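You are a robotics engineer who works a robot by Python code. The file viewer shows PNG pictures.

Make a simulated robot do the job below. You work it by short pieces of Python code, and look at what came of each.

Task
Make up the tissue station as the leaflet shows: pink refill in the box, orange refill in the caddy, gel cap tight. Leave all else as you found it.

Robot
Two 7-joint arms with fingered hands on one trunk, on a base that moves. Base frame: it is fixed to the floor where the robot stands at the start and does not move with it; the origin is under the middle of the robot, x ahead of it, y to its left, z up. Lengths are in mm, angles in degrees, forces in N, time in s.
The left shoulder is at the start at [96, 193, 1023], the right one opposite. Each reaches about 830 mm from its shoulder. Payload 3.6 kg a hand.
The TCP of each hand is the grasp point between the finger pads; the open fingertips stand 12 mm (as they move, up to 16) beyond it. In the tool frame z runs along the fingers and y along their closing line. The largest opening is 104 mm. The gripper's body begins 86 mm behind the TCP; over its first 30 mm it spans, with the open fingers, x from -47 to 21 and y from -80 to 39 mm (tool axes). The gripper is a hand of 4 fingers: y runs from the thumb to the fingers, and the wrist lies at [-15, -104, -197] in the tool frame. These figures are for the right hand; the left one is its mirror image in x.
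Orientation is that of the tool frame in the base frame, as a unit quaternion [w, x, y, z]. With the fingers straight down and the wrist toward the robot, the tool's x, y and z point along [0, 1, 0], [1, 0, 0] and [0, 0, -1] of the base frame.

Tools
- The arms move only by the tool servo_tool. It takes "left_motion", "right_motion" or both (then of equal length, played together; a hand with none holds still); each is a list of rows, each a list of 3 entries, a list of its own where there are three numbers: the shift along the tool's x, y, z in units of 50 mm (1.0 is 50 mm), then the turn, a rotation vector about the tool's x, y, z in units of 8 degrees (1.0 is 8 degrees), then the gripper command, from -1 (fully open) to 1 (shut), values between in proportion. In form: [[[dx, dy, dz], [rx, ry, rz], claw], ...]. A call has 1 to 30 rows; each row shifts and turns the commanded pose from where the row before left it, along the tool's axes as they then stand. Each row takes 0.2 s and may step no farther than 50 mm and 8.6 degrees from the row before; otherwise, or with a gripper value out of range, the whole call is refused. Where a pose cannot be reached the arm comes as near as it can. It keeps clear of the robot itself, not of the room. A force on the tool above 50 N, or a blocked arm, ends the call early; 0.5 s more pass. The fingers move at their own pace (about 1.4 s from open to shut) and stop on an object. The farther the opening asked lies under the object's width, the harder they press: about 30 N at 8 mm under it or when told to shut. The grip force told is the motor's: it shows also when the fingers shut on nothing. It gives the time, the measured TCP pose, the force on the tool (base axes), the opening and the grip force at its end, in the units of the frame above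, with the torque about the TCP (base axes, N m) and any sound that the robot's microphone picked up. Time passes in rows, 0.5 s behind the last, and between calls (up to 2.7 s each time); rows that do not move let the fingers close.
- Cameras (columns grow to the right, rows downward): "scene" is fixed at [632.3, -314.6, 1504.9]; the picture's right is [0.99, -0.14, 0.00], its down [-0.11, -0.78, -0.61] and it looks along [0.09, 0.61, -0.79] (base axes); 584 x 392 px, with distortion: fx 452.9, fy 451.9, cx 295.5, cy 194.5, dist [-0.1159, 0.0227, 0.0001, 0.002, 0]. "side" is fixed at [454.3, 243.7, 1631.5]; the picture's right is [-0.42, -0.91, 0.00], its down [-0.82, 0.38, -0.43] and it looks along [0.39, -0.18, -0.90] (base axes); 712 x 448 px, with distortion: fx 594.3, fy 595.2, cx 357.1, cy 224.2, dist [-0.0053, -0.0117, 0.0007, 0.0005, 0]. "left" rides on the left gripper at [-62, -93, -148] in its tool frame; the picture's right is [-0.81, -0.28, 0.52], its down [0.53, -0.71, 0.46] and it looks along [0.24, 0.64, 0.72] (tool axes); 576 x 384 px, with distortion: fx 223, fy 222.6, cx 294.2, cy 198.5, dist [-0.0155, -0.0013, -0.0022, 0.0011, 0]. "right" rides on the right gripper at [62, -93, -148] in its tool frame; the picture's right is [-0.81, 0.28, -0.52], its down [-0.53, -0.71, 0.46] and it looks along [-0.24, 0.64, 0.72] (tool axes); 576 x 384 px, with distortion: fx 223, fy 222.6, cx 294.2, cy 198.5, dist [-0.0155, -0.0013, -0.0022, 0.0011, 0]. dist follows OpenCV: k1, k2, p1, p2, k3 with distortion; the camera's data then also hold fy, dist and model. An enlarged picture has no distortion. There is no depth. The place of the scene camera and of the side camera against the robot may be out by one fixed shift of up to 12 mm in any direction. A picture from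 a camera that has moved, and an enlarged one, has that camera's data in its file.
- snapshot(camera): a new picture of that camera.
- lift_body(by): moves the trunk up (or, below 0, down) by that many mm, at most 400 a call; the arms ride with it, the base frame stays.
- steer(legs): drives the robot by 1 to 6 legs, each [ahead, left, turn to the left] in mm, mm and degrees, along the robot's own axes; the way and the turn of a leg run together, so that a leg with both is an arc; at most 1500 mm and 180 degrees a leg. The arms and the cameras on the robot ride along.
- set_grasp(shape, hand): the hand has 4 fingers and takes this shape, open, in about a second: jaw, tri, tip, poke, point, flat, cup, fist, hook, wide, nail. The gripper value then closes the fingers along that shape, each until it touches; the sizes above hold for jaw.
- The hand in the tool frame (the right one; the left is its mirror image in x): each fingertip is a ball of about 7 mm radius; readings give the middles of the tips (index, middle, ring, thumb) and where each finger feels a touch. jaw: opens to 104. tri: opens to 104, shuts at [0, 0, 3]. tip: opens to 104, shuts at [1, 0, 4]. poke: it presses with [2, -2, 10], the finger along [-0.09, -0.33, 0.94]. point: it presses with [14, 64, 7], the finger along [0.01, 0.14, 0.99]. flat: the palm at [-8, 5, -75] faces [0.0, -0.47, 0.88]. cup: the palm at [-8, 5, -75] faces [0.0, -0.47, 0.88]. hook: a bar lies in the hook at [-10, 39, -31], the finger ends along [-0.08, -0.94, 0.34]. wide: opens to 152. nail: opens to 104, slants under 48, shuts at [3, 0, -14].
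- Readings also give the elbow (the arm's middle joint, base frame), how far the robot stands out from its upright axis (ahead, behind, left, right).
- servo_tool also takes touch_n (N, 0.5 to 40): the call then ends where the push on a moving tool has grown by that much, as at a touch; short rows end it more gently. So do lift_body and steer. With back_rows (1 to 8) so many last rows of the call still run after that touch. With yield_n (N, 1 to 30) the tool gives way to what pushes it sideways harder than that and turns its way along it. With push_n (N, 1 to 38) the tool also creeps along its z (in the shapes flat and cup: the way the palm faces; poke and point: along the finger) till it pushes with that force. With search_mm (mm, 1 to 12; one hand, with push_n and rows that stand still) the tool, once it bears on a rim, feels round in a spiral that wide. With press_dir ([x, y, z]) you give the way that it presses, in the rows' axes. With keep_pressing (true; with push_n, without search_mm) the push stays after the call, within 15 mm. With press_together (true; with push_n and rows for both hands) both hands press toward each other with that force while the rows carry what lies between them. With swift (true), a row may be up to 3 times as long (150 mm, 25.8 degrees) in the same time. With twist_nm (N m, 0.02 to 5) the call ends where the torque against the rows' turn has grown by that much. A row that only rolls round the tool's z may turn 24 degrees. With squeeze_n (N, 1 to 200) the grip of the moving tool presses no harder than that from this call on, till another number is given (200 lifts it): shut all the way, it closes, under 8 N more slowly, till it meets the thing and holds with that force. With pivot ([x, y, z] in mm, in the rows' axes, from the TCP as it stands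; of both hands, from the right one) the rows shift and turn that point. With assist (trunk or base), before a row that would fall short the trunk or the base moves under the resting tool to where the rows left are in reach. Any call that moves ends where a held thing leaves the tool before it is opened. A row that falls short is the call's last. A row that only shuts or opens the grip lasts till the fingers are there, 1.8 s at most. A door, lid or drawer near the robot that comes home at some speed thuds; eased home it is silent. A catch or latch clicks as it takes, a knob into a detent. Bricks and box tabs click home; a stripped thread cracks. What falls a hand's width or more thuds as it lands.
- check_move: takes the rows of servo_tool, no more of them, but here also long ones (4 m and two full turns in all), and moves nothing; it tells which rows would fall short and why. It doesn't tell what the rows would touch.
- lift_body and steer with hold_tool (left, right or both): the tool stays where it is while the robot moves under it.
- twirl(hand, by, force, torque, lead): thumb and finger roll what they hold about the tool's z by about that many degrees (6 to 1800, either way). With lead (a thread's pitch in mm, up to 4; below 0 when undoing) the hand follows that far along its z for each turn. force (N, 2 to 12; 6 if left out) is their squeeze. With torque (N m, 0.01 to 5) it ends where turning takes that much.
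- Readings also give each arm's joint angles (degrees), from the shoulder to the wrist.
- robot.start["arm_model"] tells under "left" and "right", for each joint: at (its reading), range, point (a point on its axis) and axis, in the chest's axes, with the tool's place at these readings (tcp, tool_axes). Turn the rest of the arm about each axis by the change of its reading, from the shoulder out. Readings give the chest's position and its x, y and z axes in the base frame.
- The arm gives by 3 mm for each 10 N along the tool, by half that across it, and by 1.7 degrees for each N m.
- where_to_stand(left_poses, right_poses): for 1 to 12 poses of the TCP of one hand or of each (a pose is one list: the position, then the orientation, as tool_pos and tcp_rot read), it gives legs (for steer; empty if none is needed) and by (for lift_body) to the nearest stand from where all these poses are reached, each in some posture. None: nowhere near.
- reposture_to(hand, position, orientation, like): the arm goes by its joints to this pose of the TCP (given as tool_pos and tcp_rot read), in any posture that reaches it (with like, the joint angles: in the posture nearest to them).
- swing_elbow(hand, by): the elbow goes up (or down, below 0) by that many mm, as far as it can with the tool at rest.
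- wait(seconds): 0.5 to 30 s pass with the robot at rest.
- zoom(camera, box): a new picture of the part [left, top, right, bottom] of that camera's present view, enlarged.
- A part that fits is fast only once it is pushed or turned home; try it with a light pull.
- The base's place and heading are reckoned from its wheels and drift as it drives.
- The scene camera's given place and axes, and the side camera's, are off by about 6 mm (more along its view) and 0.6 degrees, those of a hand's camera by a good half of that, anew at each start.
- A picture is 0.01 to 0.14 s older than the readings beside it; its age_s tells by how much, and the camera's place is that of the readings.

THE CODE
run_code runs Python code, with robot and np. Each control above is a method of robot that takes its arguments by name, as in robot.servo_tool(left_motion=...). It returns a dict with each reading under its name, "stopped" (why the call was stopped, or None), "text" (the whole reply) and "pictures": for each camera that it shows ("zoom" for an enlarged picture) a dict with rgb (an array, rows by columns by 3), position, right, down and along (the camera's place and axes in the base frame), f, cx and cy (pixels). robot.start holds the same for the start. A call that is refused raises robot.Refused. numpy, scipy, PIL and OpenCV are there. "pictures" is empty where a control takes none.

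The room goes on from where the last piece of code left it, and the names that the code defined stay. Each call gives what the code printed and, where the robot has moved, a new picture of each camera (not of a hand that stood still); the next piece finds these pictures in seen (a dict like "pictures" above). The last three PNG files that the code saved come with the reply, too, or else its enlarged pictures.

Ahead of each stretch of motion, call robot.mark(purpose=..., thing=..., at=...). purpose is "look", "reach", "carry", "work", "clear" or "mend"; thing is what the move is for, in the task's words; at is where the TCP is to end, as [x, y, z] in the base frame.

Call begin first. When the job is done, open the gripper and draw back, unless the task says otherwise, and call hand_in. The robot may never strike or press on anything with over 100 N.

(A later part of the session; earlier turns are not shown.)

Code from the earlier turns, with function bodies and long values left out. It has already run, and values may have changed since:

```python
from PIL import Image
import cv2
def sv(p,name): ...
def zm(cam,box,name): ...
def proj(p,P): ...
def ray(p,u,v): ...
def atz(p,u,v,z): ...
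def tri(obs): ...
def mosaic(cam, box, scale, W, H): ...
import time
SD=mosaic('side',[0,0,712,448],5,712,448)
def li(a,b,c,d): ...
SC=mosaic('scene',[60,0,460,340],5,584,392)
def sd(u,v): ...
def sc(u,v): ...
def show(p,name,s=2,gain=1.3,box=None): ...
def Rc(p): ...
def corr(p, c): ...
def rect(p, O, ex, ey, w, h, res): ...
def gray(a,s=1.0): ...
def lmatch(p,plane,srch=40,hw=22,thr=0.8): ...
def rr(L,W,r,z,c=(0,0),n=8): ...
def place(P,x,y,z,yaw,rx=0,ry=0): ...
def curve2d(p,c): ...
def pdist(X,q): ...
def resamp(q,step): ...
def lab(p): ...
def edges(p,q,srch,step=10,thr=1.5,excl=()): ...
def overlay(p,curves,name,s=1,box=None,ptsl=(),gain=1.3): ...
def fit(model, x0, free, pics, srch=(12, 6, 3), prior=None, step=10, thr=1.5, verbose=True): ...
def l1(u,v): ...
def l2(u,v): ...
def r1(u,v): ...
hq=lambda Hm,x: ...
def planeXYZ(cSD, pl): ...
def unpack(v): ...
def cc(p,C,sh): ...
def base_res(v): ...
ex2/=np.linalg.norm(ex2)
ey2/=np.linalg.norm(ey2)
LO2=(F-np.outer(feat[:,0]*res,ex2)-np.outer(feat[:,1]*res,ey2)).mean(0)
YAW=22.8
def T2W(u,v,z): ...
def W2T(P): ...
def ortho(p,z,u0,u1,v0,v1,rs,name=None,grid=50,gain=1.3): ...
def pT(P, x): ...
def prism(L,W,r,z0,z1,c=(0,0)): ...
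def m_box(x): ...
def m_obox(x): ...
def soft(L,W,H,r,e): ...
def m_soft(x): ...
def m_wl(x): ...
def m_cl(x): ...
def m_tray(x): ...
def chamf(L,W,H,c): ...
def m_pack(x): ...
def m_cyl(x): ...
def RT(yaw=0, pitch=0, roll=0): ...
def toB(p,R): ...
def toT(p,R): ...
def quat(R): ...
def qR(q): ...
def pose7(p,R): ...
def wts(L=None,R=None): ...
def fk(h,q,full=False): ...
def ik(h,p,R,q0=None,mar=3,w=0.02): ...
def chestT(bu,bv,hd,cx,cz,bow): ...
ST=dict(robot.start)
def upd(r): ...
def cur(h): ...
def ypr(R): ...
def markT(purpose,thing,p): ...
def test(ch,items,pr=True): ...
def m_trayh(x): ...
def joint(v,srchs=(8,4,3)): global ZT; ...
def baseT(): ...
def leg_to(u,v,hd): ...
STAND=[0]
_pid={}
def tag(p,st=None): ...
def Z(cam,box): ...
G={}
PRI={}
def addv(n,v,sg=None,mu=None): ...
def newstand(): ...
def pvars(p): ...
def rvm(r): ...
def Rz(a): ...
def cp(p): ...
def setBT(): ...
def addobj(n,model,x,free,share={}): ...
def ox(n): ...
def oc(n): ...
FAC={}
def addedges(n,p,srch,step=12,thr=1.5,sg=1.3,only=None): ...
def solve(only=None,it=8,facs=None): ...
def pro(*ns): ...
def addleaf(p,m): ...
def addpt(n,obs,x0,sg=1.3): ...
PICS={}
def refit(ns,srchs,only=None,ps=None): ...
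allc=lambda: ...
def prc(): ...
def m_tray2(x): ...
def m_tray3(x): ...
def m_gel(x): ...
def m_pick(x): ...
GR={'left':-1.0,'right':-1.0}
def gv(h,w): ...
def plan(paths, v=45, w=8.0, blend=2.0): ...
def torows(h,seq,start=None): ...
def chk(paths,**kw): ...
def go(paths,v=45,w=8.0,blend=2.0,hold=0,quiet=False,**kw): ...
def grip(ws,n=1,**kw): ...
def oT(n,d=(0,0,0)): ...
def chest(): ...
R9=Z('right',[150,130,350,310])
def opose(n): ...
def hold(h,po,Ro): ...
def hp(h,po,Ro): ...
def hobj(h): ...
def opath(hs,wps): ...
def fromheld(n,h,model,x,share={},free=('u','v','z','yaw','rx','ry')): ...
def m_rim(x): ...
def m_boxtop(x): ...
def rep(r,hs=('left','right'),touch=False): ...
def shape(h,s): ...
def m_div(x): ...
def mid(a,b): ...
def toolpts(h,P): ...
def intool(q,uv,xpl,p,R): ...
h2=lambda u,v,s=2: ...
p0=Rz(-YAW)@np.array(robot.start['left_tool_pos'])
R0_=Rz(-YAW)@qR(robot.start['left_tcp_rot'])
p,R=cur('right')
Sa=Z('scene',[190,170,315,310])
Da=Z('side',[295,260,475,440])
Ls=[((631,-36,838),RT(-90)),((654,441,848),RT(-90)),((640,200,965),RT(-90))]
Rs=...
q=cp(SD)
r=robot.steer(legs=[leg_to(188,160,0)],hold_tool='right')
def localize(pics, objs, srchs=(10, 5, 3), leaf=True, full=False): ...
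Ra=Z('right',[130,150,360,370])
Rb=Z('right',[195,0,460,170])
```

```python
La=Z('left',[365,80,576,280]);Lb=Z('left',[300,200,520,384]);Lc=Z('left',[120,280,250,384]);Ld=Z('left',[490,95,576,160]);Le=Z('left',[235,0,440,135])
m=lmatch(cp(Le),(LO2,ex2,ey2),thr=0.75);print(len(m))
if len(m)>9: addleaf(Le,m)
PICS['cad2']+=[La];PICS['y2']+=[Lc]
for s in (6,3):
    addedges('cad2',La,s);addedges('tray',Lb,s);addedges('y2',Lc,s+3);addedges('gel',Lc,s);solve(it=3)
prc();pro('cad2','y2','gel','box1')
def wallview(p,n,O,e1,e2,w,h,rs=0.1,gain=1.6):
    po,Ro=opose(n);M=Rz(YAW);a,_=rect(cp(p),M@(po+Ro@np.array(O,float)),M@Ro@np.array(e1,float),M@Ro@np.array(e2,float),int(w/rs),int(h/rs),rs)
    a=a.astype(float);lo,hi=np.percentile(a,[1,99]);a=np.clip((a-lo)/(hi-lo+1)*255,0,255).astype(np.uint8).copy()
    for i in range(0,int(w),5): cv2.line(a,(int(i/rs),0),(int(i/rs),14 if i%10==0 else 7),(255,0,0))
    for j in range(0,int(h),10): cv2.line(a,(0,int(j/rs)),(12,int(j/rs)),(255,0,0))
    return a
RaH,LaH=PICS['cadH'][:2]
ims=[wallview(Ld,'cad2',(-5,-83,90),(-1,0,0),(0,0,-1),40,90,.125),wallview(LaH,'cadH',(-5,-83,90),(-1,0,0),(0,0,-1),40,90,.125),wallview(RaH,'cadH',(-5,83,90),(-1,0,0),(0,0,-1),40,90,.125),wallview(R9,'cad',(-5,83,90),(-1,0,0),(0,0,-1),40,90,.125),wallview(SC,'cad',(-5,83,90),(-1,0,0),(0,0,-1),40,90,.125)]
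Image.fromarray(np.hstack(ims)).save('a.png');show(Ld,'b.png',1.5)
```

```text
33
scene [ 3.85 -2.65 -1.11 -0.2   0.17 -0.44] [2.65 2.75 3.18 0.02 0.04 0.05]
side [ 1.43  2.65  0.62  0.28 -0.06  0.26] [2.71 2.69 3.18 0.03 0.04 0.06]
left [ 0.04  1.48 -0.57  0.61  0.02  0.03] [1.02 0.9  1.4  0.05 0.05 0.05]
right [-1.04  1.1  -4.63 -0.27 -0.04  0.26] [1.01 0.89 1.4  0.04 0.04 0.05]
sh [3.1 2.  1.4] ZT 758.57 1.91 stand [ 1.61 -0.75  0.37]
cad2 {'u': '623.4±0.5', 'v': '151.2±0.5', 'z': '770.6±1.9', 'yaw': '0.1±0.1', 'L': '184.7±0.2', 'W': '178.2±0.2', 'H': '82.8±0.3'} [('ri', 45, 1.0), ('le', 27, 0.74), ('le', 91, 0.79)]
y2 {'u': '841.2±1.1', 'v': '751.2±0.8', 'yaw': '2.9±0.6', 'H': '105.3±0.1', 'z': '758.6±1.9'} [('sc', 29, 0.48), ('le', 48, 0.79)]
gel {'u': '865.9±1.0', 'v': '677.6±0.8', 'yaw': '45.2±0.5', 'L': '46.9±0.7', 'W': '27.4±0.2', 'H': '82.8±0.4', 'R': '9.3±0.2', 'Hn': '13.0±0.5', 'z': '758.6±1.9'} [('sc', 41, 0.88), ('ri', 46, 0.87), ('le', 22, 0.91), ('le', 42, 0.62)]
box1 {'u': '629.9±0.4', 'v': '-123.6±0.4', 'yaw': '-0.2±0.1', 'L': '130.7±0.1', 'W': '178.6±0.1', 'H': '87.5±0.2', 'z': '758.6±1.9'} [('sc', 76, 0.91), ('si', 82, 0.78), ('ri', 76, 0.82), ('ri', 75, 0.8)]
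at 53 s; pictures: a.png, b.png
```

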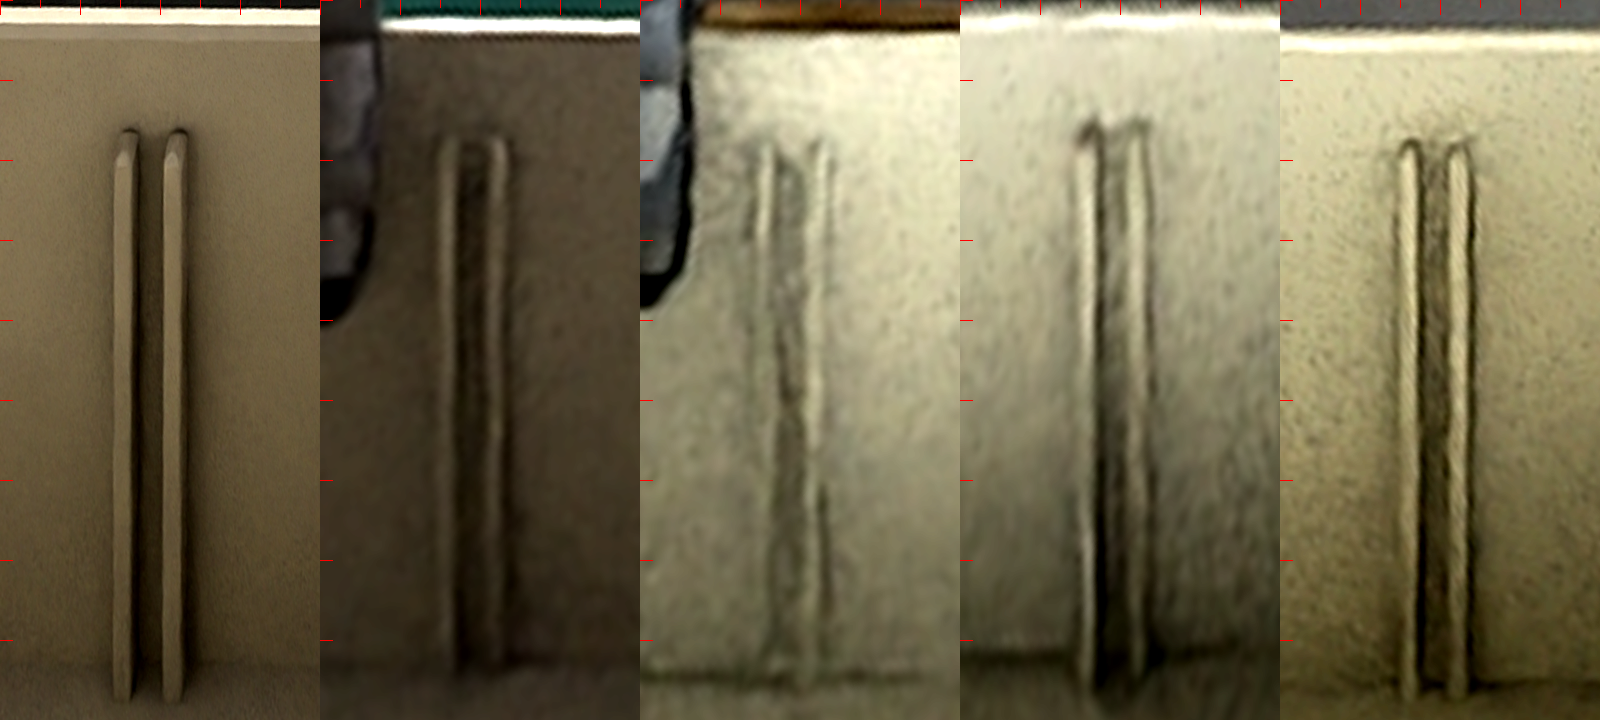

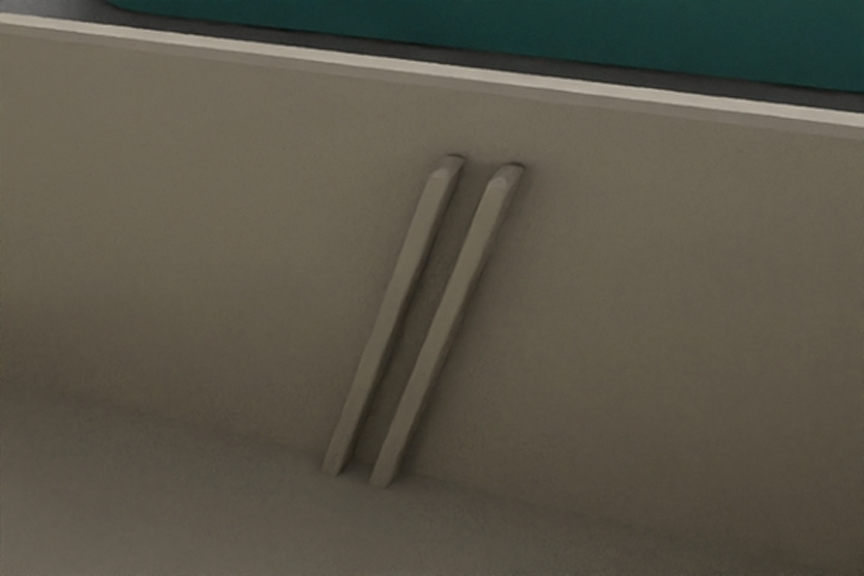

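```python
yb=ox('box1')['yaw'];pL=oT('box1',(-2,87.8,87.5-9));pR=oT('box1',(-2,-87.8,87.5-9))
P={'left':[(pL+[0,0,55],RT(yb-90),36),(pL,RT(yb-90),36,20)],'right':[(pR+[0,0,55],RT(yb+90),36),(pR,RT(yb+90),36,20)]}
c=chk(P)
if 'every row is in reach' in c['text']:
    markT('reach','box',pR);r=go(P)
    if not r['stopped'] and max(np.linalg.norm(ST[h+'_ft_force']) for h in P)<3:
        r=grip({'left':0,'right':0},n=1);rep(r,[],True)
```

```text
17 rows; every row is in reach
left fingertips at the last pose, as now bent (base frame): [[607.0, 152.0, 834.0], [624.0, 158.0, 833.0], [640.0, 164.0, 837.0], [569.0, 264.0, 835.0]]
right fingertips at the last pose, as now bent (base frame): [[629.0, 97.0, 834.0], [644.0, 105.0, 833.0], [660.0, 112.0, 837.0], [679.0, -10.0, 835.0]]
t 59.2 stopped: None
  left [628.7 -34.5 835.7] ypr [-90.2  -0.4  -0. ] F [-0.1 -0.2 -0.6] M [0.02 0.02 0.02] w 34.6 g 0.0 q [81, -1, -60, 83, 60, -75, -23]
  right [ 626.1 -211.   837.9] ypr [89.6  0.1  0.1] F [-0.   0.4 -0.6] M [-0.04 -0.01  0.01] w 35.1 g 0.0 q [79, 73, -57, 84, 117, -78, -88]
t 60.9 stopped: None
  left [629.4 -36.  836.7] ypr [-90.3  -0.2   0. ] F [-0.7 -2.5 -0.2] M [-0.   -0.05 -0.11] w 0.0 g 29.9 q [81, -1, -60, 83, 60, -75, -24]
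  right [ 626.1 -210.5  838. ] ypr [89.7  0.2 -0. ] F [0.8 2.9 0.1] M [ 0.05 -0.06  0.14] w 0.0 g 29.7 q [79, 73, -57, 84, 117, -78, -88]
t 60.9 stopped: None
  > left_touch: [[-4.1, 0.2, 4.0], [11.4, 0.6, 4.6], [26.7, -0.4, 2.3], [1.6, -3.2, 2.9]]
  > right_touch: [[5.7, 0.5, 4.0], [-11.3, 1.1, 3.8], [-27.5, 0.8, 2.1], [-1.0, -3.5, 2.5]]
at 61 s; pictures: scene, right, left, side
```

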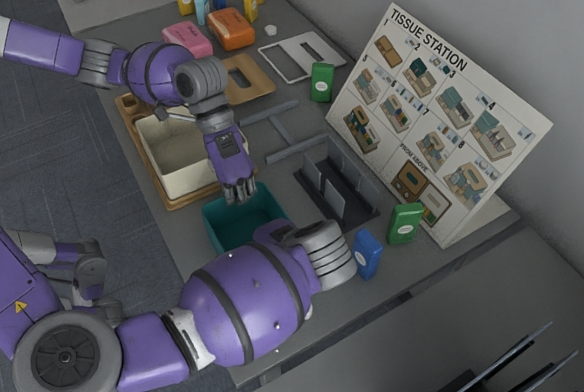

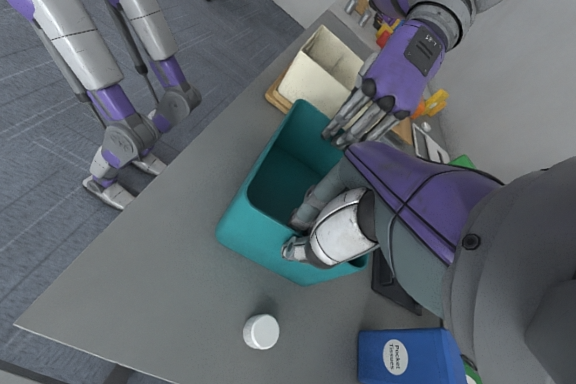

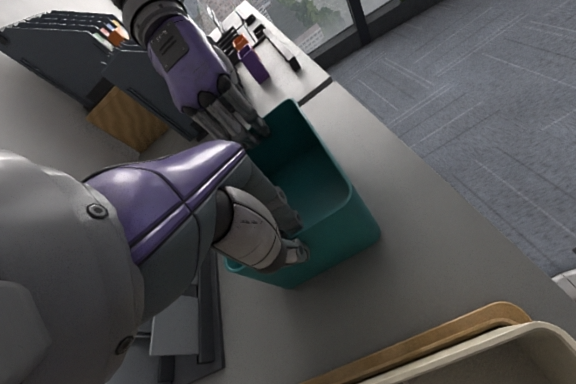

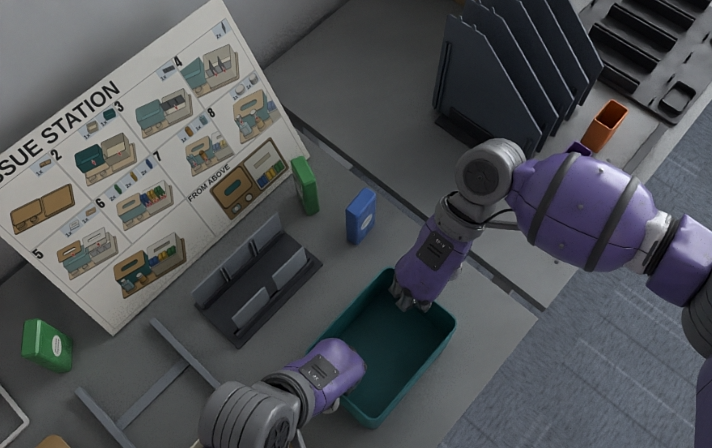

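```python
Ra=Z('right',[200,85,390,300]);La=Z('left',[210,85,400,300]);Rb=Z('right',[215,295,305,365]);Da=Z('side',[295,260,475,440])
addobj('box2',m_box,ox('box1'),['u','v','yaw'],{k:'box.'+k for k in 'LWH'});PICS['box2']=[Ra,La,Da]
refit(['box2'],(6,3),lambda v:v.startswith('box2'));addedges('gcap',Rb,8);solve(it=2);addedges('gcap',Rb,4);solve(it=2);pro('box2','gcap')
po,Ro=opose('box2')
for h in ('left','right'): hold(h,po,Ro)
tb=oT('tray',(29.8,101,10));Rt=Rz(ox('tray')['yaw'])
P=opath(['left','right'],[(po+[0,0,125],Ro,None,30),(np.r_[tb[:2],po[2]+125],Rt,None,42),(tb+[0,0,24],Rt,None,25)])
c=chk(P,blend=1.8)
if 'every row is in reach' in c['text']:
    markT('carry','box',hp('right',tb,Rt)[0]);r=go(P,blend=1.8,hold=1)
show(Rb,'a.png',1)
```

```text
box2 {'u': '630.3±0.3', 'v': '-122.9±0.4', 'yaw': '-0.1±0.1', 'L': '130.6±0.1', 'W': '178.5±0.1', 'H': '87.5±0.2', 'z': '758.5±1.9'} [('ri', 62, 0.42), ('le', 72, 0.81), ('si', 83, 0.87)]
gcap {'u': '647.2±0.3', 'v': '-273.4±0.4', 'R': '13.3±0.1', 'H': '21.9±0.4', 'z': '758.5±1.9'} [('sc', 22, 0.82), ('si', 26, 0.77), ('ri', 11, 1.0), ('le', 10, 0.9), ('ri', 11, 0.91), ('ri', 12, 0.25)]
21 rows; every row is in reach
left fingertips at the last pose, as now bent (base frame): [[429.0, 653.0, 865.0], [443.0, 658.0, 865.0], [459.0, 665.0, 867.0], [429.0, 666.0, 866.0]]
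right fingertips at the last pose, as now bent (base frame): [[489.0, 498.0, 865.0], [504.0, 505.0, 865.0], [520.0, 511.0, 867.0], [499.0, 488.0, 866.0]]
t 65.5 stopped: None
  left [651.4 441.3 868.8] ypr [-90.6   0.4   0. ] F [-0.2 -5.3 -1.1] M [-0.06  0.01 -0.16] w 0.0 g 30.0 q [65, 57, -27, 92, 99, -91, -69]
  right [650.4 267.4 868.8] ypr [90.1  0.4  0. ] F [-0.3  4.2 -2.1] M [ 0.02 -0.02  0.27] w 0.0 g 30.0 q [96, 16, -74, 92, 80, -64, -22]
at 66 s; pictures: scene, right, left, side, a.png
```

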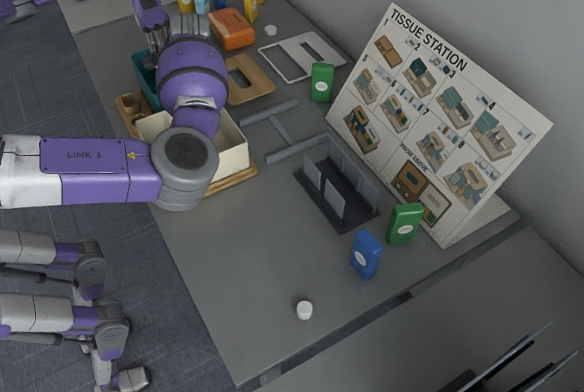

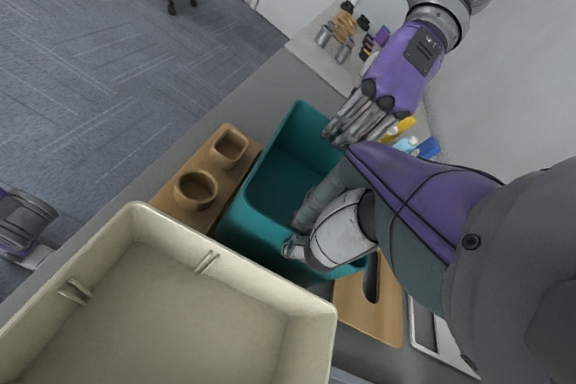

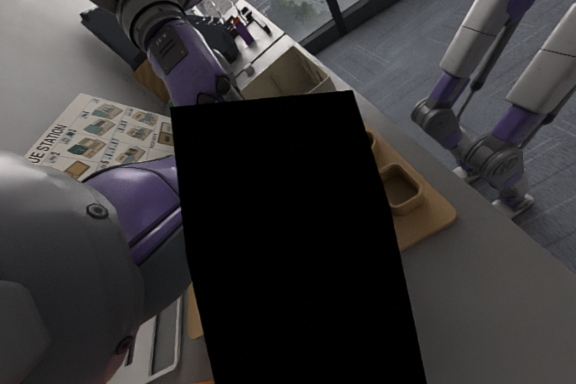

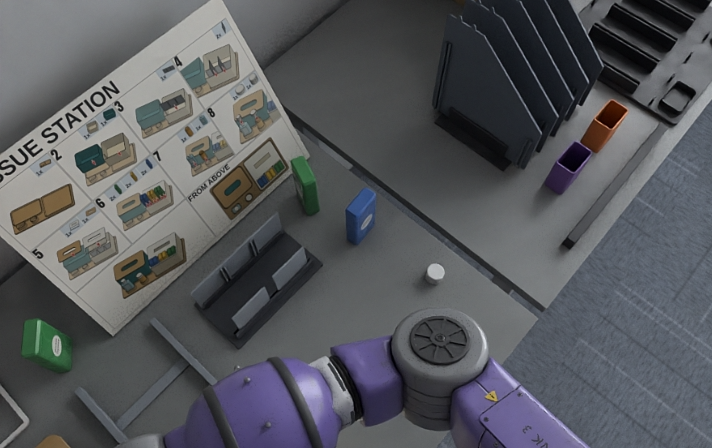

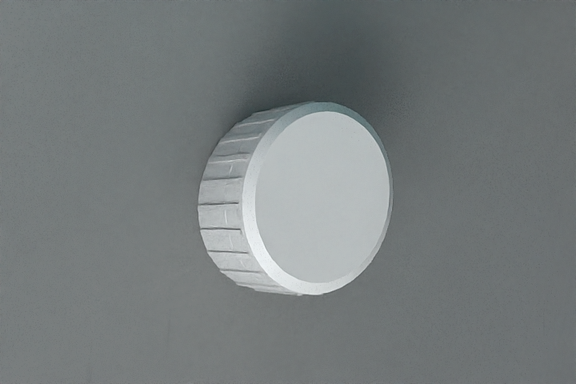

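```python
old=(Ra,Rb)
Ra=Z('right',[140,90,390,300]);Rb=Z('right',[0,190,350,384]);Sa=Z('scene',[105,35,215,145])
fromheld('boxH','right',m_box,ox('box'),{k:'box.'+k for k in 'LWH'});PICS['boxH']=[Ra,Sa]
print(hobj('right')[0],hobj('left')[0],tb)
a=overlay(cp(old[0]),oc('box2'),None,1.3);b=overlay(cp(old[1]),oc('gcap'),None,1.3);Image.fromarray(np.hstack([a,b])).save('a.png')
a=overlay(cp(Ra),oc('boxH')+oc('tray')+oc('cad2'),None,1.6);b=overlay(cp(Rb),oc('cad2'),None,1.6);Image.fromarray(np.hstack([a,b])).save('b.png')
overlay(cp(Sa),oc('boxH')+oc('tray')+oc('cad2'),'c.png',1.6)
```

```text
[654.48035639 355.55121846 789.46315469] [652.28514483 353.96871847 791.44918087] [654.17859054 353.34499213 768.46317726]
at 66 s; pictures: a.png, b.png, c.png
```

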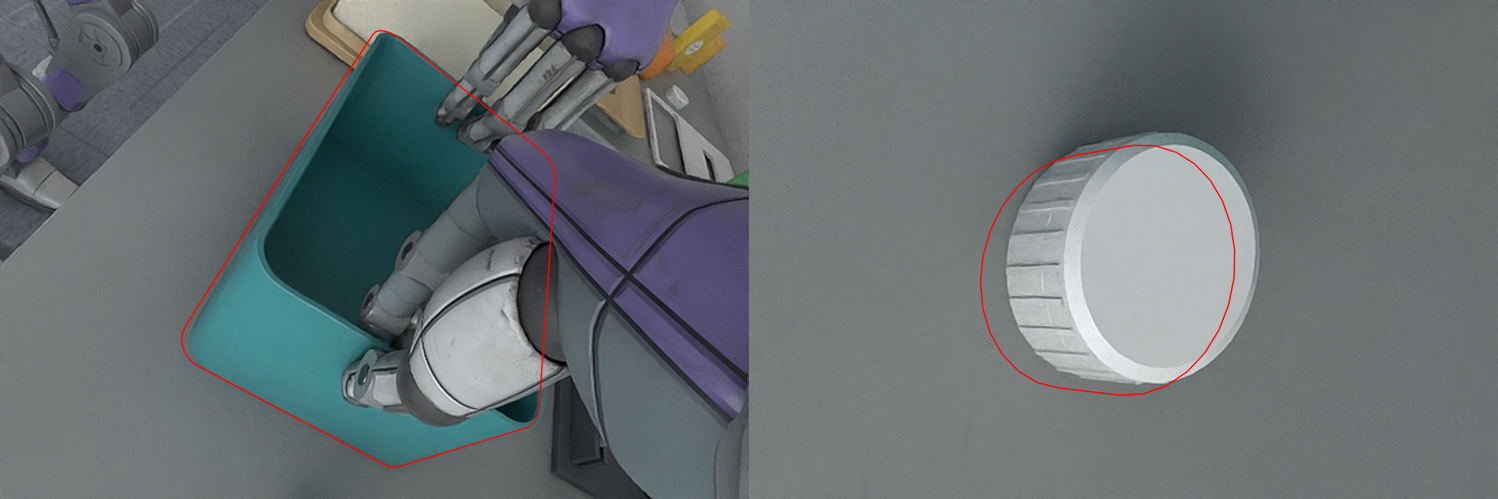

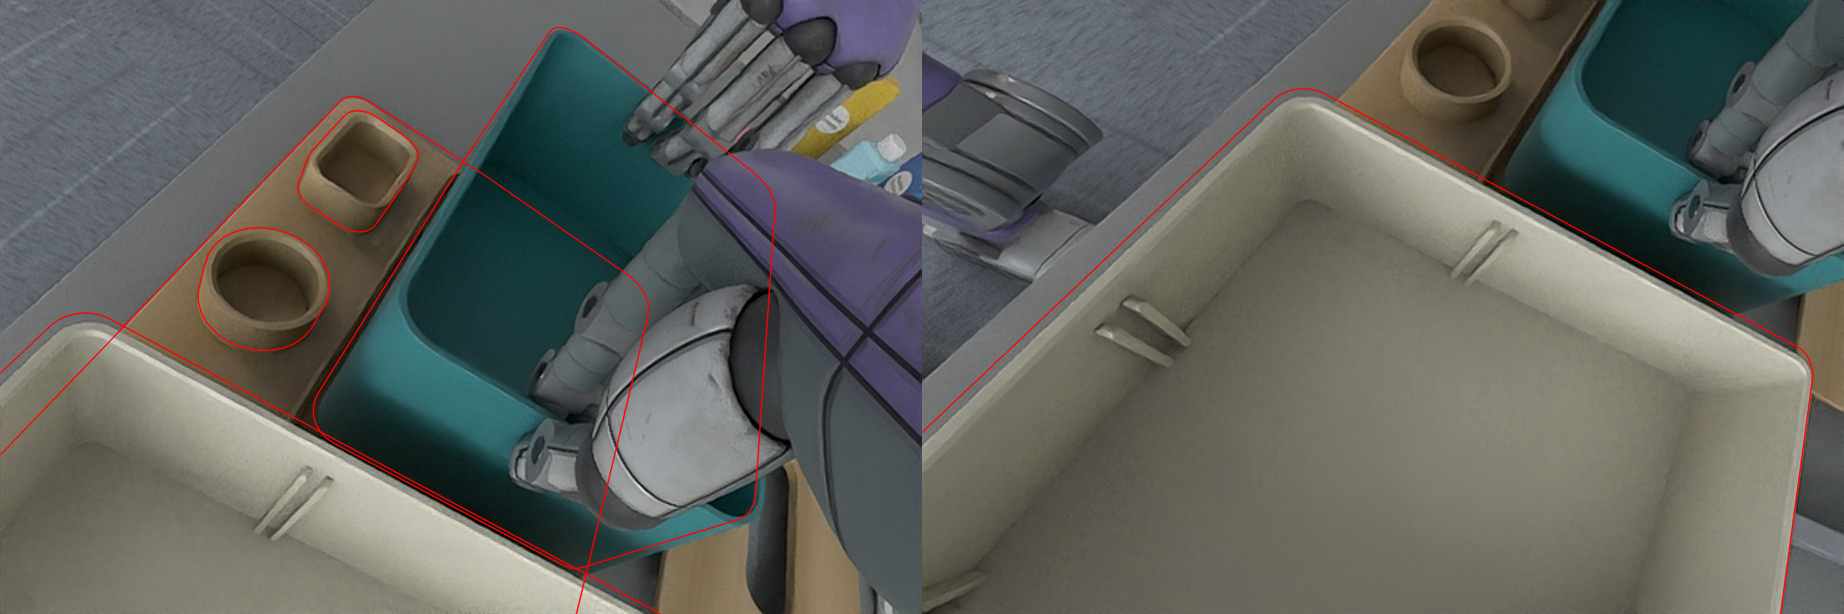

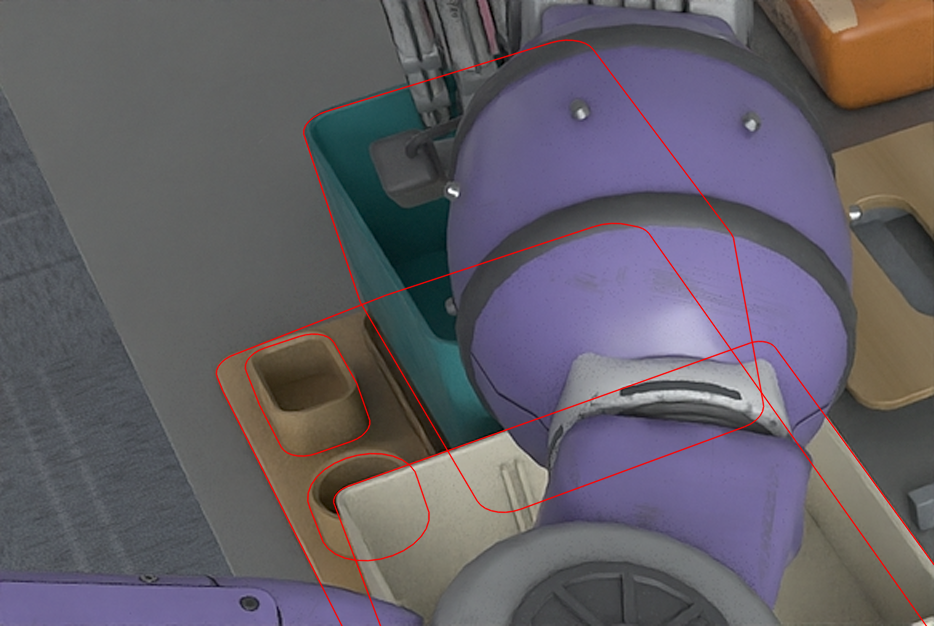

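```python
def refresh(srch,keys=None,it=3,thr=1.5):
    for k,F in list(FAC.items()):
        if 'E' in F and (keys is None or keys(k)):
            only=F.get('only');addedges(k[0],F['p'],srch,thr=thr,only=only)
    solve(it=it)
def bad(th=0.7): print([(k[0],F['p']['cam'][0],F['p'].get('pid'),len(F['r']),round(float((abs(F['r'])<1).mean()),2)) for k,F in FAC.items() if 'p' in F and 'r' in F and (abs(F['r'])<1).mean()<th])
PICS['gcap']+=[old[1]];PICS['cad2']+=[Rb,Sa];PICS['tray']+=[Ra,Sa]
for k in list(PRI):
    if k[0]=='p' and k[1].isdigit(): PRI[k]=(0,0.6 if int(k[-1])<3 else 0.1)
def pvars(p):
    v=[f"{p['cam']}.c{i}" for i in range(6)]
    if p['cam'] in('scene','side'): return v+['sh0','sh1','sh2']
    for i,s in enumerate([.6,.6,.6,.1,.1,.1]):
        n=f"p{p['pid']}.{i}"
        if n not in G: addv(n,0,s)
        v.append(n)
    if p['st']: v+=[f"st{p['st']}.{i}" for i in range(3)]
    return v
t=time.time()
for s in (12,7):
    addedges('gcap',old[1],s*2.5);addedges('box2',old[0],s);addedges('cad2',Rb,s);addedges('cad2',Sa,s/2);addedges('tray',Ra,s/2);addedges('tray',Sa,s/2)
    addedges('boxH',Ra,s);addedges('boxH',Sa,s/2);solve(it=4)
refresh(5);refresh(3)
prc();pro('cad2','boxH','tray','gcap');bad();print(time.time()-t)
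print({i:np.round([G[f'p{i}.{j}'] for j in range(6)],1).tolist() for i in _pid.values() if f'p{i}.0' in G})
a=overlay(cp(Ra),oc('boxH')+oc('tray')+oc('cad2'),None,1.6);b=overlay(cp(Rb),oc('cad2'),None,1.6);Image.fromarray(np.hstack([a,b])).save('b.png')
```

```text
scene [ 4.11 -2.61 -0.74 -0.18  0.13 -0.47] [2.65 2.74 3.17 0.01 0.05 0.06]
side [ 1.58  2.99  0.38  0.26 -0.13  0.23] [2.72 2.68 3.18 0.03 0.05 0.07]
left [-0.36  2.34 -0.36  0.58 -0.02  0.01] [1.03 0.93 1.41 0.06 0.06 0.06]
right [-1.3   0.68 -3.95 -0.26 -0.09  0.21] [1.01 0.91 1.4  0.05 0.05 0.05]
sh [3.4 2.1 1.2] ZT 757.63 1.91 stand [ 0.37 -0.38  0.3 ]
cad2 {'u': '624.1±0.6', 'v': '152.4±0.6', 'z': '768.9±1.9', 'yaw': '-0.2±0.1', 'L': '184.9±0.2', 'W': '178.5±0.2', 'H': '83.1±0.3'} [('ri', 46, 1.0), ('le', 26, 0.85), ('le', 92, 1.0), ('ri', 69, 1.0), ('sc', 37, 0.81)]
boxH {'u': '656.6±0.8', 'v': '355.5±0.7', 'z': '792.1±1.9', 'yaw': '0.3±0.2', 'rx': '-0.7±0.2', 'ry': '-0.6±0.2', 'L': '130.8±0.1', 'W': '178.7±0.1', 'H': '87.8±0.2'} [('ri', 78, 0.78), ('sc', 47, 0.74)]
tray {'u': '624.7±0.7', 'v': '253.6±0.6', 'yaw': '-0.1±0.1', 'L': '210.9±0.1', 't': '8.6±0.2', 'W': '404.5±0.2', 'hf': '17.4±0.2', 'hs': '25.5±0.3', 'z': '757.6±1.9'} [('sc', 61, 1.0), ('si', 28, 0.89), ('sc', 108, 0.88), ('le', 45, 0.78), ('le', 57, 0.68), ('le', 71, 0.66), ('ri', 102, 0.82), ('sc', 86, 0.59), ('ri', 87, 0.49), ('le', 83, 0.72), ('le', 81, 0.69), ('le', 114, 0.69), ('ri', 78, 0.67), ('sc', 76, 0.49)]
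gcap {'u': '647.8±0.5', 'v': '-272.6±0.6', 'R': '13.4±0.1', 'H': '21.6±0.3', 'z': '757.6±1.9'} [('sc', 22, 0.82), ('si', 26, 0.73), ('ri', 11, 1.0), ('le', 10, 0.9), ('ri', 11, 0.91), ('ri', 49, 0.69)]
[('longTL', 's', None, 2, 0.5), ('cap', 's', None, 2, 0.5), ('cap', 'r', 1, 2, 0.5), ('H1', 's', None, 2, 0.0), ('H2', 's', None, 2, 0.5), ('tray', 'l', 2, 57, 0.68), ('tray', 'l', 4, 71, 0.66), ('tray', 's', None, 86, 0.59), ('y2', 's', None, 29, 0.66), ('g1', 's', None, 46, 0.65), ('tray', 'r', 7, 87, 0.49), ('dl', 'r', 3, 52, 0.56), ('d2', 'r', 12, 32, 0.53), ('tray', 'l', 13, 81, 0.69), ('tray', 'l', 18, 114, 0.69), ('gcap', 'r', 19, 49, 0.69), ('tray', 'r', 21, 78, 0.67), ('tray', 's', None, 76, 0.49)]
104.80643677711487
{0: [0.3, -0.0, 0.4, 0.1, -0.1, -0.1], 1: [-0.6, -0.2, -0.3, 0.2, -0.0, 0.1], 2: [0.3, -1.1, 0.8, -0.0, 0.1, -0.1], 3: [-0.3, 0.6, -1.0, -0.1, -0.1, 0.1], 4: [-0.6, 0.0, 0.4, 0.1, -0.1, 0.1], 5: [0.3, -0.6, 0.2, 0.1, -0.0, 0.0], 6: [0.5, -0.2, 0.4, 0.1, 0.0, -0.2], 7: [-0.5, 1.2, -1.2, -0.1, -0.0, 0.0], 8: [1.1, -0.7, -1.0, 0.0, 0.1, -0.0], 9: [0.0, 0.0, 0.0, 0.0, 0.0, 0.0], 10: [0.0, 0.0, 0.0, 0.0, 0.0, 0.0], 11: [0.5, 0.4, -0.0, -0.1, -0.0, -0.0], 12: [0.0, 0.5, 1.2, -0.1, 0.1, 0.0], 13: [-0.8, 1.0, -0.3, -0.0, -0.0, 0.1], 14: [0.0, 0.0, 0.0, 0.0, 0.0, 0.0], 15: [0.3, -0.4, -0.4, 0.0, 0.1, -0.0], 16: [0.1, -0.4, 0.9, 0.1, 0.0, 0.0], 17: [0.4, -0.6, 0.8, 0.0, 0.0, 0.0], 18: [-0.3, 1.4, -0.5, -0.1, 0.1, 0.1], 19: [-1.4, 0.7, -1.4, -0.2, -0.2, 0.0], 20: [-0.0, -0.4, 0.2, 0.0, -0.0, -0.0], 21: [0.6, -0.9, 0.6, 0.0, 0.1, -0.1]}
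at 66 s; pictures: b.png
```

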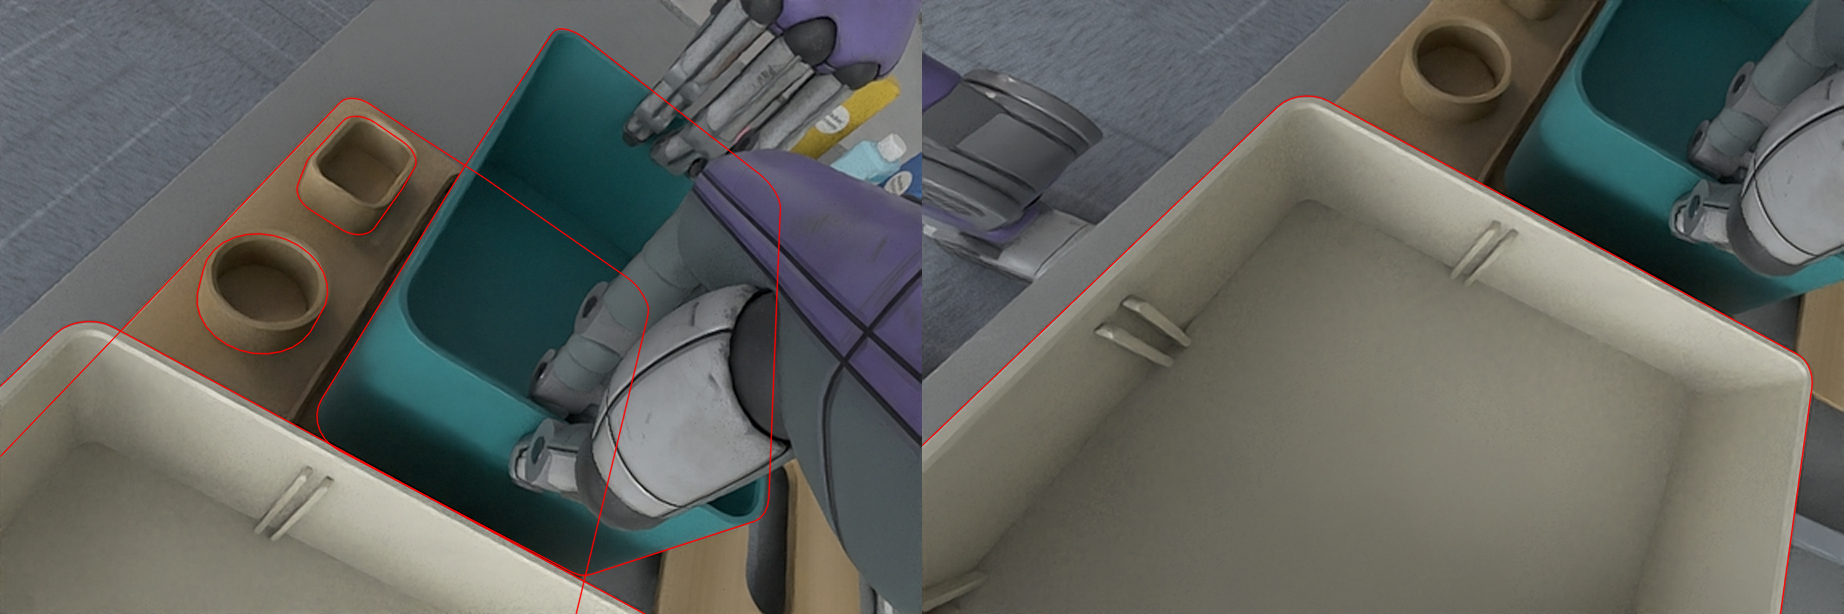

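```python
x=ox('boxH');po=oT('boxH');Ro=Rz(x['yaw'])
for h in ('left','right'): hold(h,po,Ro)
tb=oT('tray',(29.8,101,11));Rt=Rz(ox('tray')['yaw'])
markT('carry','box',hp('right',tb,Rt)[0])
P=opath(['left','right'],[(tb+[0,0,14],Rt,None,5),(tb+[0,0,-5],Rt,None,3)])
r=go(P,blend=0.5,touch_n=8,hold=1)
print(hobj('left')[0],hobj('right')[0],tb)
Ra=Z('right',[140,90,390,300]);Sa=Z('scene',[105,35,215,145])
Image.fromarray(np.hstack([overlay(cp(Ra),[],None,1.4,gain=1.6)[:537],overlay(cp(Sa),[],None,1.4)[:537]])).save('a.png')
```

```text
t 67.9 stopped: stopped in row 10 (left hand): the force on the tool changed by as much as was asked; the commanded pose now l
  left [652.5 439.1 846. ] ypr [-91.3   0.6   0.1] F [ 0.2 -5.3  1.1] M [-0.03  0.09 -0.13] w 0.0 g 29.7 q [63, 56, -27, 91, 98, -89, -72]
  right [648.8 265.4 845.8] ypr [90.1  0.4 -0.1] F [-0.4 -1.2  1.8] M [-0.02  0.09  0.17] w 0.0 g 29.9 q [94, 16, -74, 91, 79, -63, -23]
[656.99784662 352.32226806 769.71519207] [655.36822898 352.97643166 769.28856179] [654.60668702 354.56170688 768.6260954 ]
at 68 s; pictures: scene, right, left, side, a.png
```

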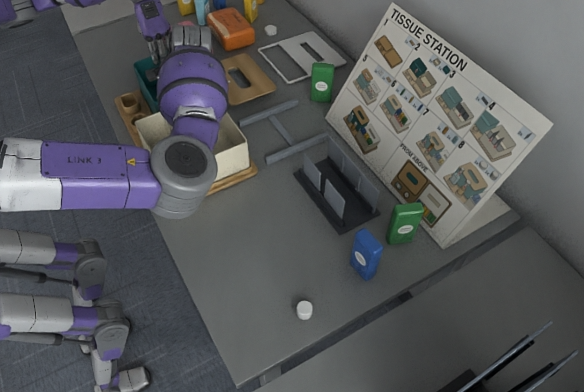

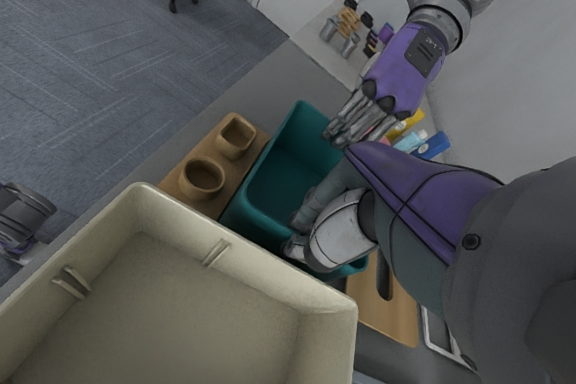

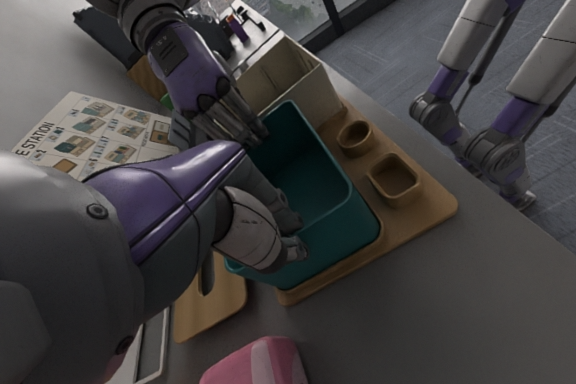

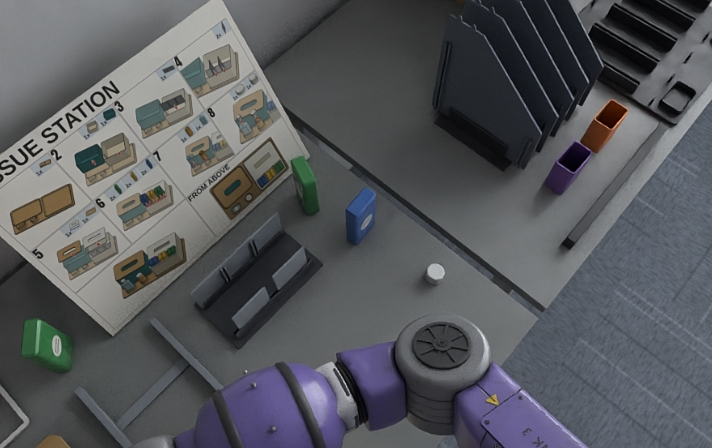

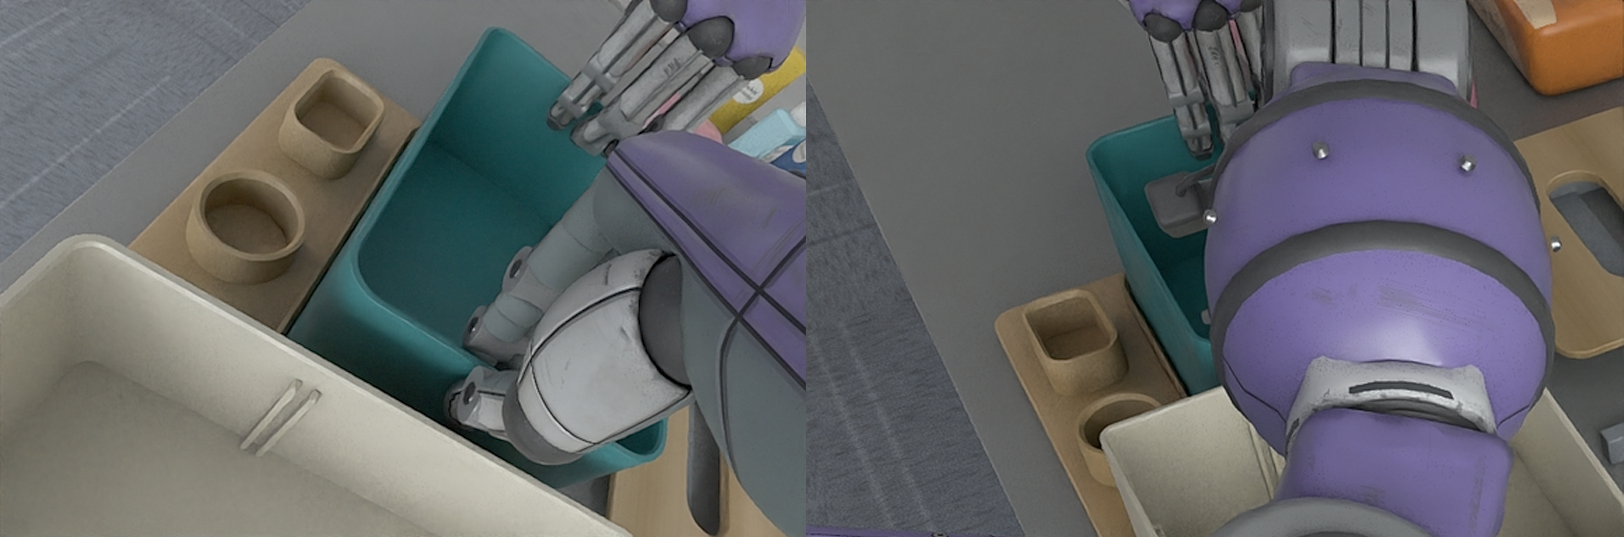

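```python
pl_,Rl=cur('left');pr_,Rr=cur('right')
markT('clear','box',pr_+[0,0,50])
r=grip({'left':22,'right':12})
pd=oT('dl',(0,0,75-8));yd=ox('dl')['yaw'];print(pd)
P={'left':[(pl_+[0,0,50],Rl,22,25),((660,470,960),RT(-35),104),((660,470,960),RT(-35),104)],'right':[(pr_+[0,0,50],Rr,12,25),((790,20,925),RT(25),30),(pd+[0,0,45],RT(yd),30)]}
c=chk(P)
if 'every row is in reach' in c['text']:
    markT('reach','long divider',pd);r=go(P)
```

```text
t 70.4 stopped: None
  left [652.4 439.4 846.1] ypr [-91.7   0.6   0.1] F [ 0.  -0.7  0.5] M [ 0.01 -0.02  0.03] w 20.5 g 0.1 q [63, 56, -27, 90, 98, -90, -72]
  right [647.1 267.9 846.6] ypr [89.8  0.4 -0.1] F [-0.4  3.1  0.9] M [-0.07 -0.   -0.04] w 13.3 g 0.1 q [94, 16, -74, 92, 79, -62, -23]
[874.14772282 -80.36217795 829.59103157]
16 rows; every row is in reach
left fingertips at the last pose, as now bent (base frame): [[444.0, 677.0, 955.0], [447.0, 694.0, 956.0], [451.0, 711.0, 960.0], [408.0, 691.0, 957.0]]
right fingertips at the last pose, as now bent (base frame): [[848.0, 271.0, 870.0], [854.0, 255.0, 870.0], [861.0, 240.0, 874.0], [825.0, 256.0, 872.0]]
t 74.1 stopped: None
  left [657.6 471.3 960.4] ypr [-34.6   0.2   0. ] F [0.  0.  0.3] M [-0.03 -0.03  0.01] w 97.7 g 0.0 q [55, 76, -14, 115, 87, -69, -6]
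  right [875.  -79.9 874.3] ypr [ 0.1  0.1 -0.2] F [ 0.3 -0.8 -0.7] M [0.03 0.01 0.01] w 25.4 g 0.1 q [97, 38, -64, 71, 50, -63, 32]
at 74 s; pictures: scene, right, left, side
```

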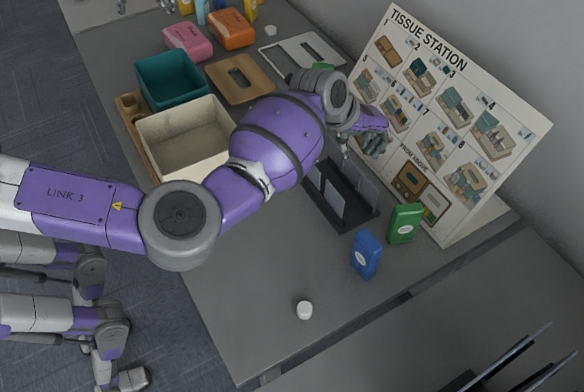

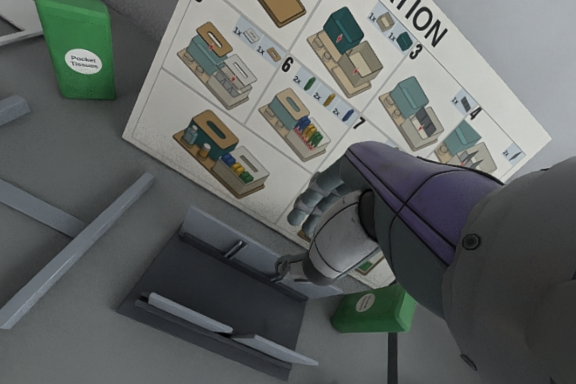

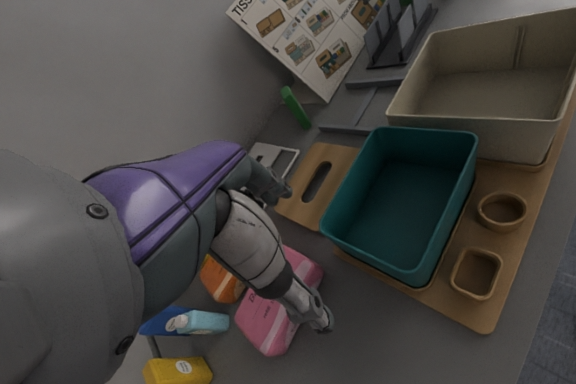

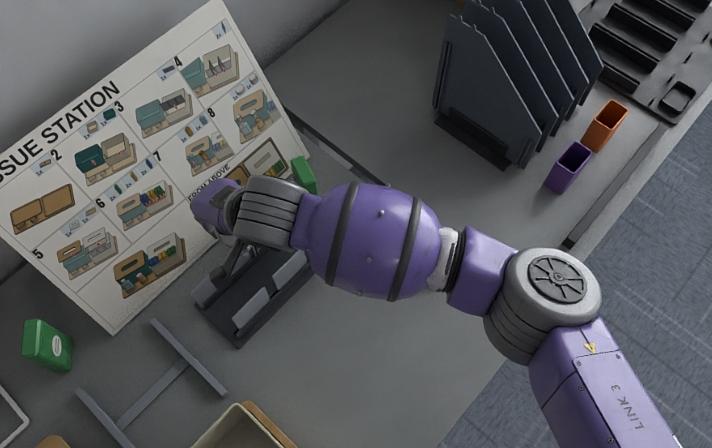

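```python
La=Z('left',[310,115,510,300]);Lb=Z('left',[380,0,576,175]);Sa=Z('scene',[105,40,255,185]);Ra=Z('right',[130,195,360,375]);Rb=Z('right',[110,0,440,220]);Lc=Z('left',[430,180,550,345])
def m_rimbox(x): return [('hull',pT(prism(x['L'],x['W'],x['r'],9,x['H']),x))]
addobj('box3',m_rimbox,dict(ox('box'),u=654.6,v=354,z=G['ZT']+9,yaw=0,rx=0,ry=0),['u','v','z','yaw','rx','ry'],{k:'box.'+k for k in 'LWH'});PICS['box3']=[La,Sa]
addobj('cad3',m_rimbox,dict(ox('cad2'),rx=0,ry=0),['u','v','z','yaw','rx','ry'],{k:'cad.'+k for k in 'LWH'});PICS['cad3']=[Lb,Sa]
m=lmatch(cp(Rb),(LO2,ex2,ey2),thr=0.75);print(len(m));addleaf(Rb,m)
for n in('dl','d1','d2'): PICS[n]+=[Ra]
pid=lambda *ps:(lambda v:any(v.startswith(f"p{p['pid']}.") for p in ps))
for s in (7,4,3):
    for n in ('box3','cad3'):
        for p in PICS[n]: addedges(n,p,s)
    for n in('dl','d1','d2'): addedges(n,Ra,s,thr=2.5)
    addedges('tray',Lc,s);addedges('tray',Sa,min(s,4))
    solve(lambda v:v.split('.')[0] in('box3','cad3','dl','d1','d2') or pid(La,Ra)(v),it=3)
pro('box3','cad3','dl','d1','d2');print(G['ZT'],[round(G[f"p{Ra['pid']}.{i}"],1) for i in range(6)])
a=overlay(cp(Sa),oc('box3')+oc('cad3'),None,1.4);b=overlay(cp(Ra),oc('dl')+oc('d1')+oc('d2'),None,1.4);Image.fromarray(np.hstack([a[:537],b[:537]])).save('a.png')
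```

```text
28
box3 {'u': '654.9±0.2', 'v': '355.5±0.2', 'z': '767.2±0.3', 'yaw': '-0.1±0.1', 'rx': '-0.0±0.3', 'ry': '-0.4±0.2', 'L': '130.8±0.1', 'W': '178.7±0.1', 'H': '87.8±0.2'} [('le', 86, 0.87), ('sc', 49, 0.78)]
cad3 {'u': '624.8±0.2', 'v': '154.7±0.3', 'z': '767.0±0.3', 'yaw': '-0.2±0.1', 'rx': '-1.0±0.2', 'ry': '0.3±0.2', 'L': '184.9±0.2', 'W': '178.5±0.2', 'H': '83.1±0.3'} [('le', 90, 0.77), ('sc', 50, 0.92)]
dl {'u': '874.2±0.1', 'v': '-80.3±0.1', 'z': '762.6±0.2', 'yaw': '-0.1±0.0', 'W': '171.2±0.2', 'T': '3.3±0.1'} [('sc', 68, 0.96), ('si', 108, 0.95), ('ri', 59, 0.92), ('ri', 52, 0.56), ('si', 66, 0.97), ('ri', 61, 0.93)]
d1 {'u': '803.8±0.1', 'v': '-40.0±0.1', 'z': '762.8±0.2', 'yaw': '-0.1±0.1', 'W': '62.2±0.2', 'T': '2.9±0.1'} [('sc', 33, 0.94), ('si', 49, 1.0), ('ri', 35, 0.71), ('ri', 28, 0.93), ('si', 29, 1.0), ('ri', 34, 0.74)]
d2 {'u': '805.2±0.1', 'v': '-120.7±0.1', 'z': '762.9±0.2', 'yaw': '0.1±0.1', 'W': '60.4±0.2', 'T': '4.6±0.1'} [('sc', 36, 0.97), ('si', 47, 0.91), ('ri', 32, 0.5), ('ri', 24, 0.5), ('si', 28, 0.93), ('ri', 32, 0.66)]
757.6260953962062 [np.float64(1.6), np.float64(-2.0), np.float64(0.9), np.float64(-0.0), np.float64(-0.0), np.float64(-0.0)]
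at 77 s; pictures: a.png
```

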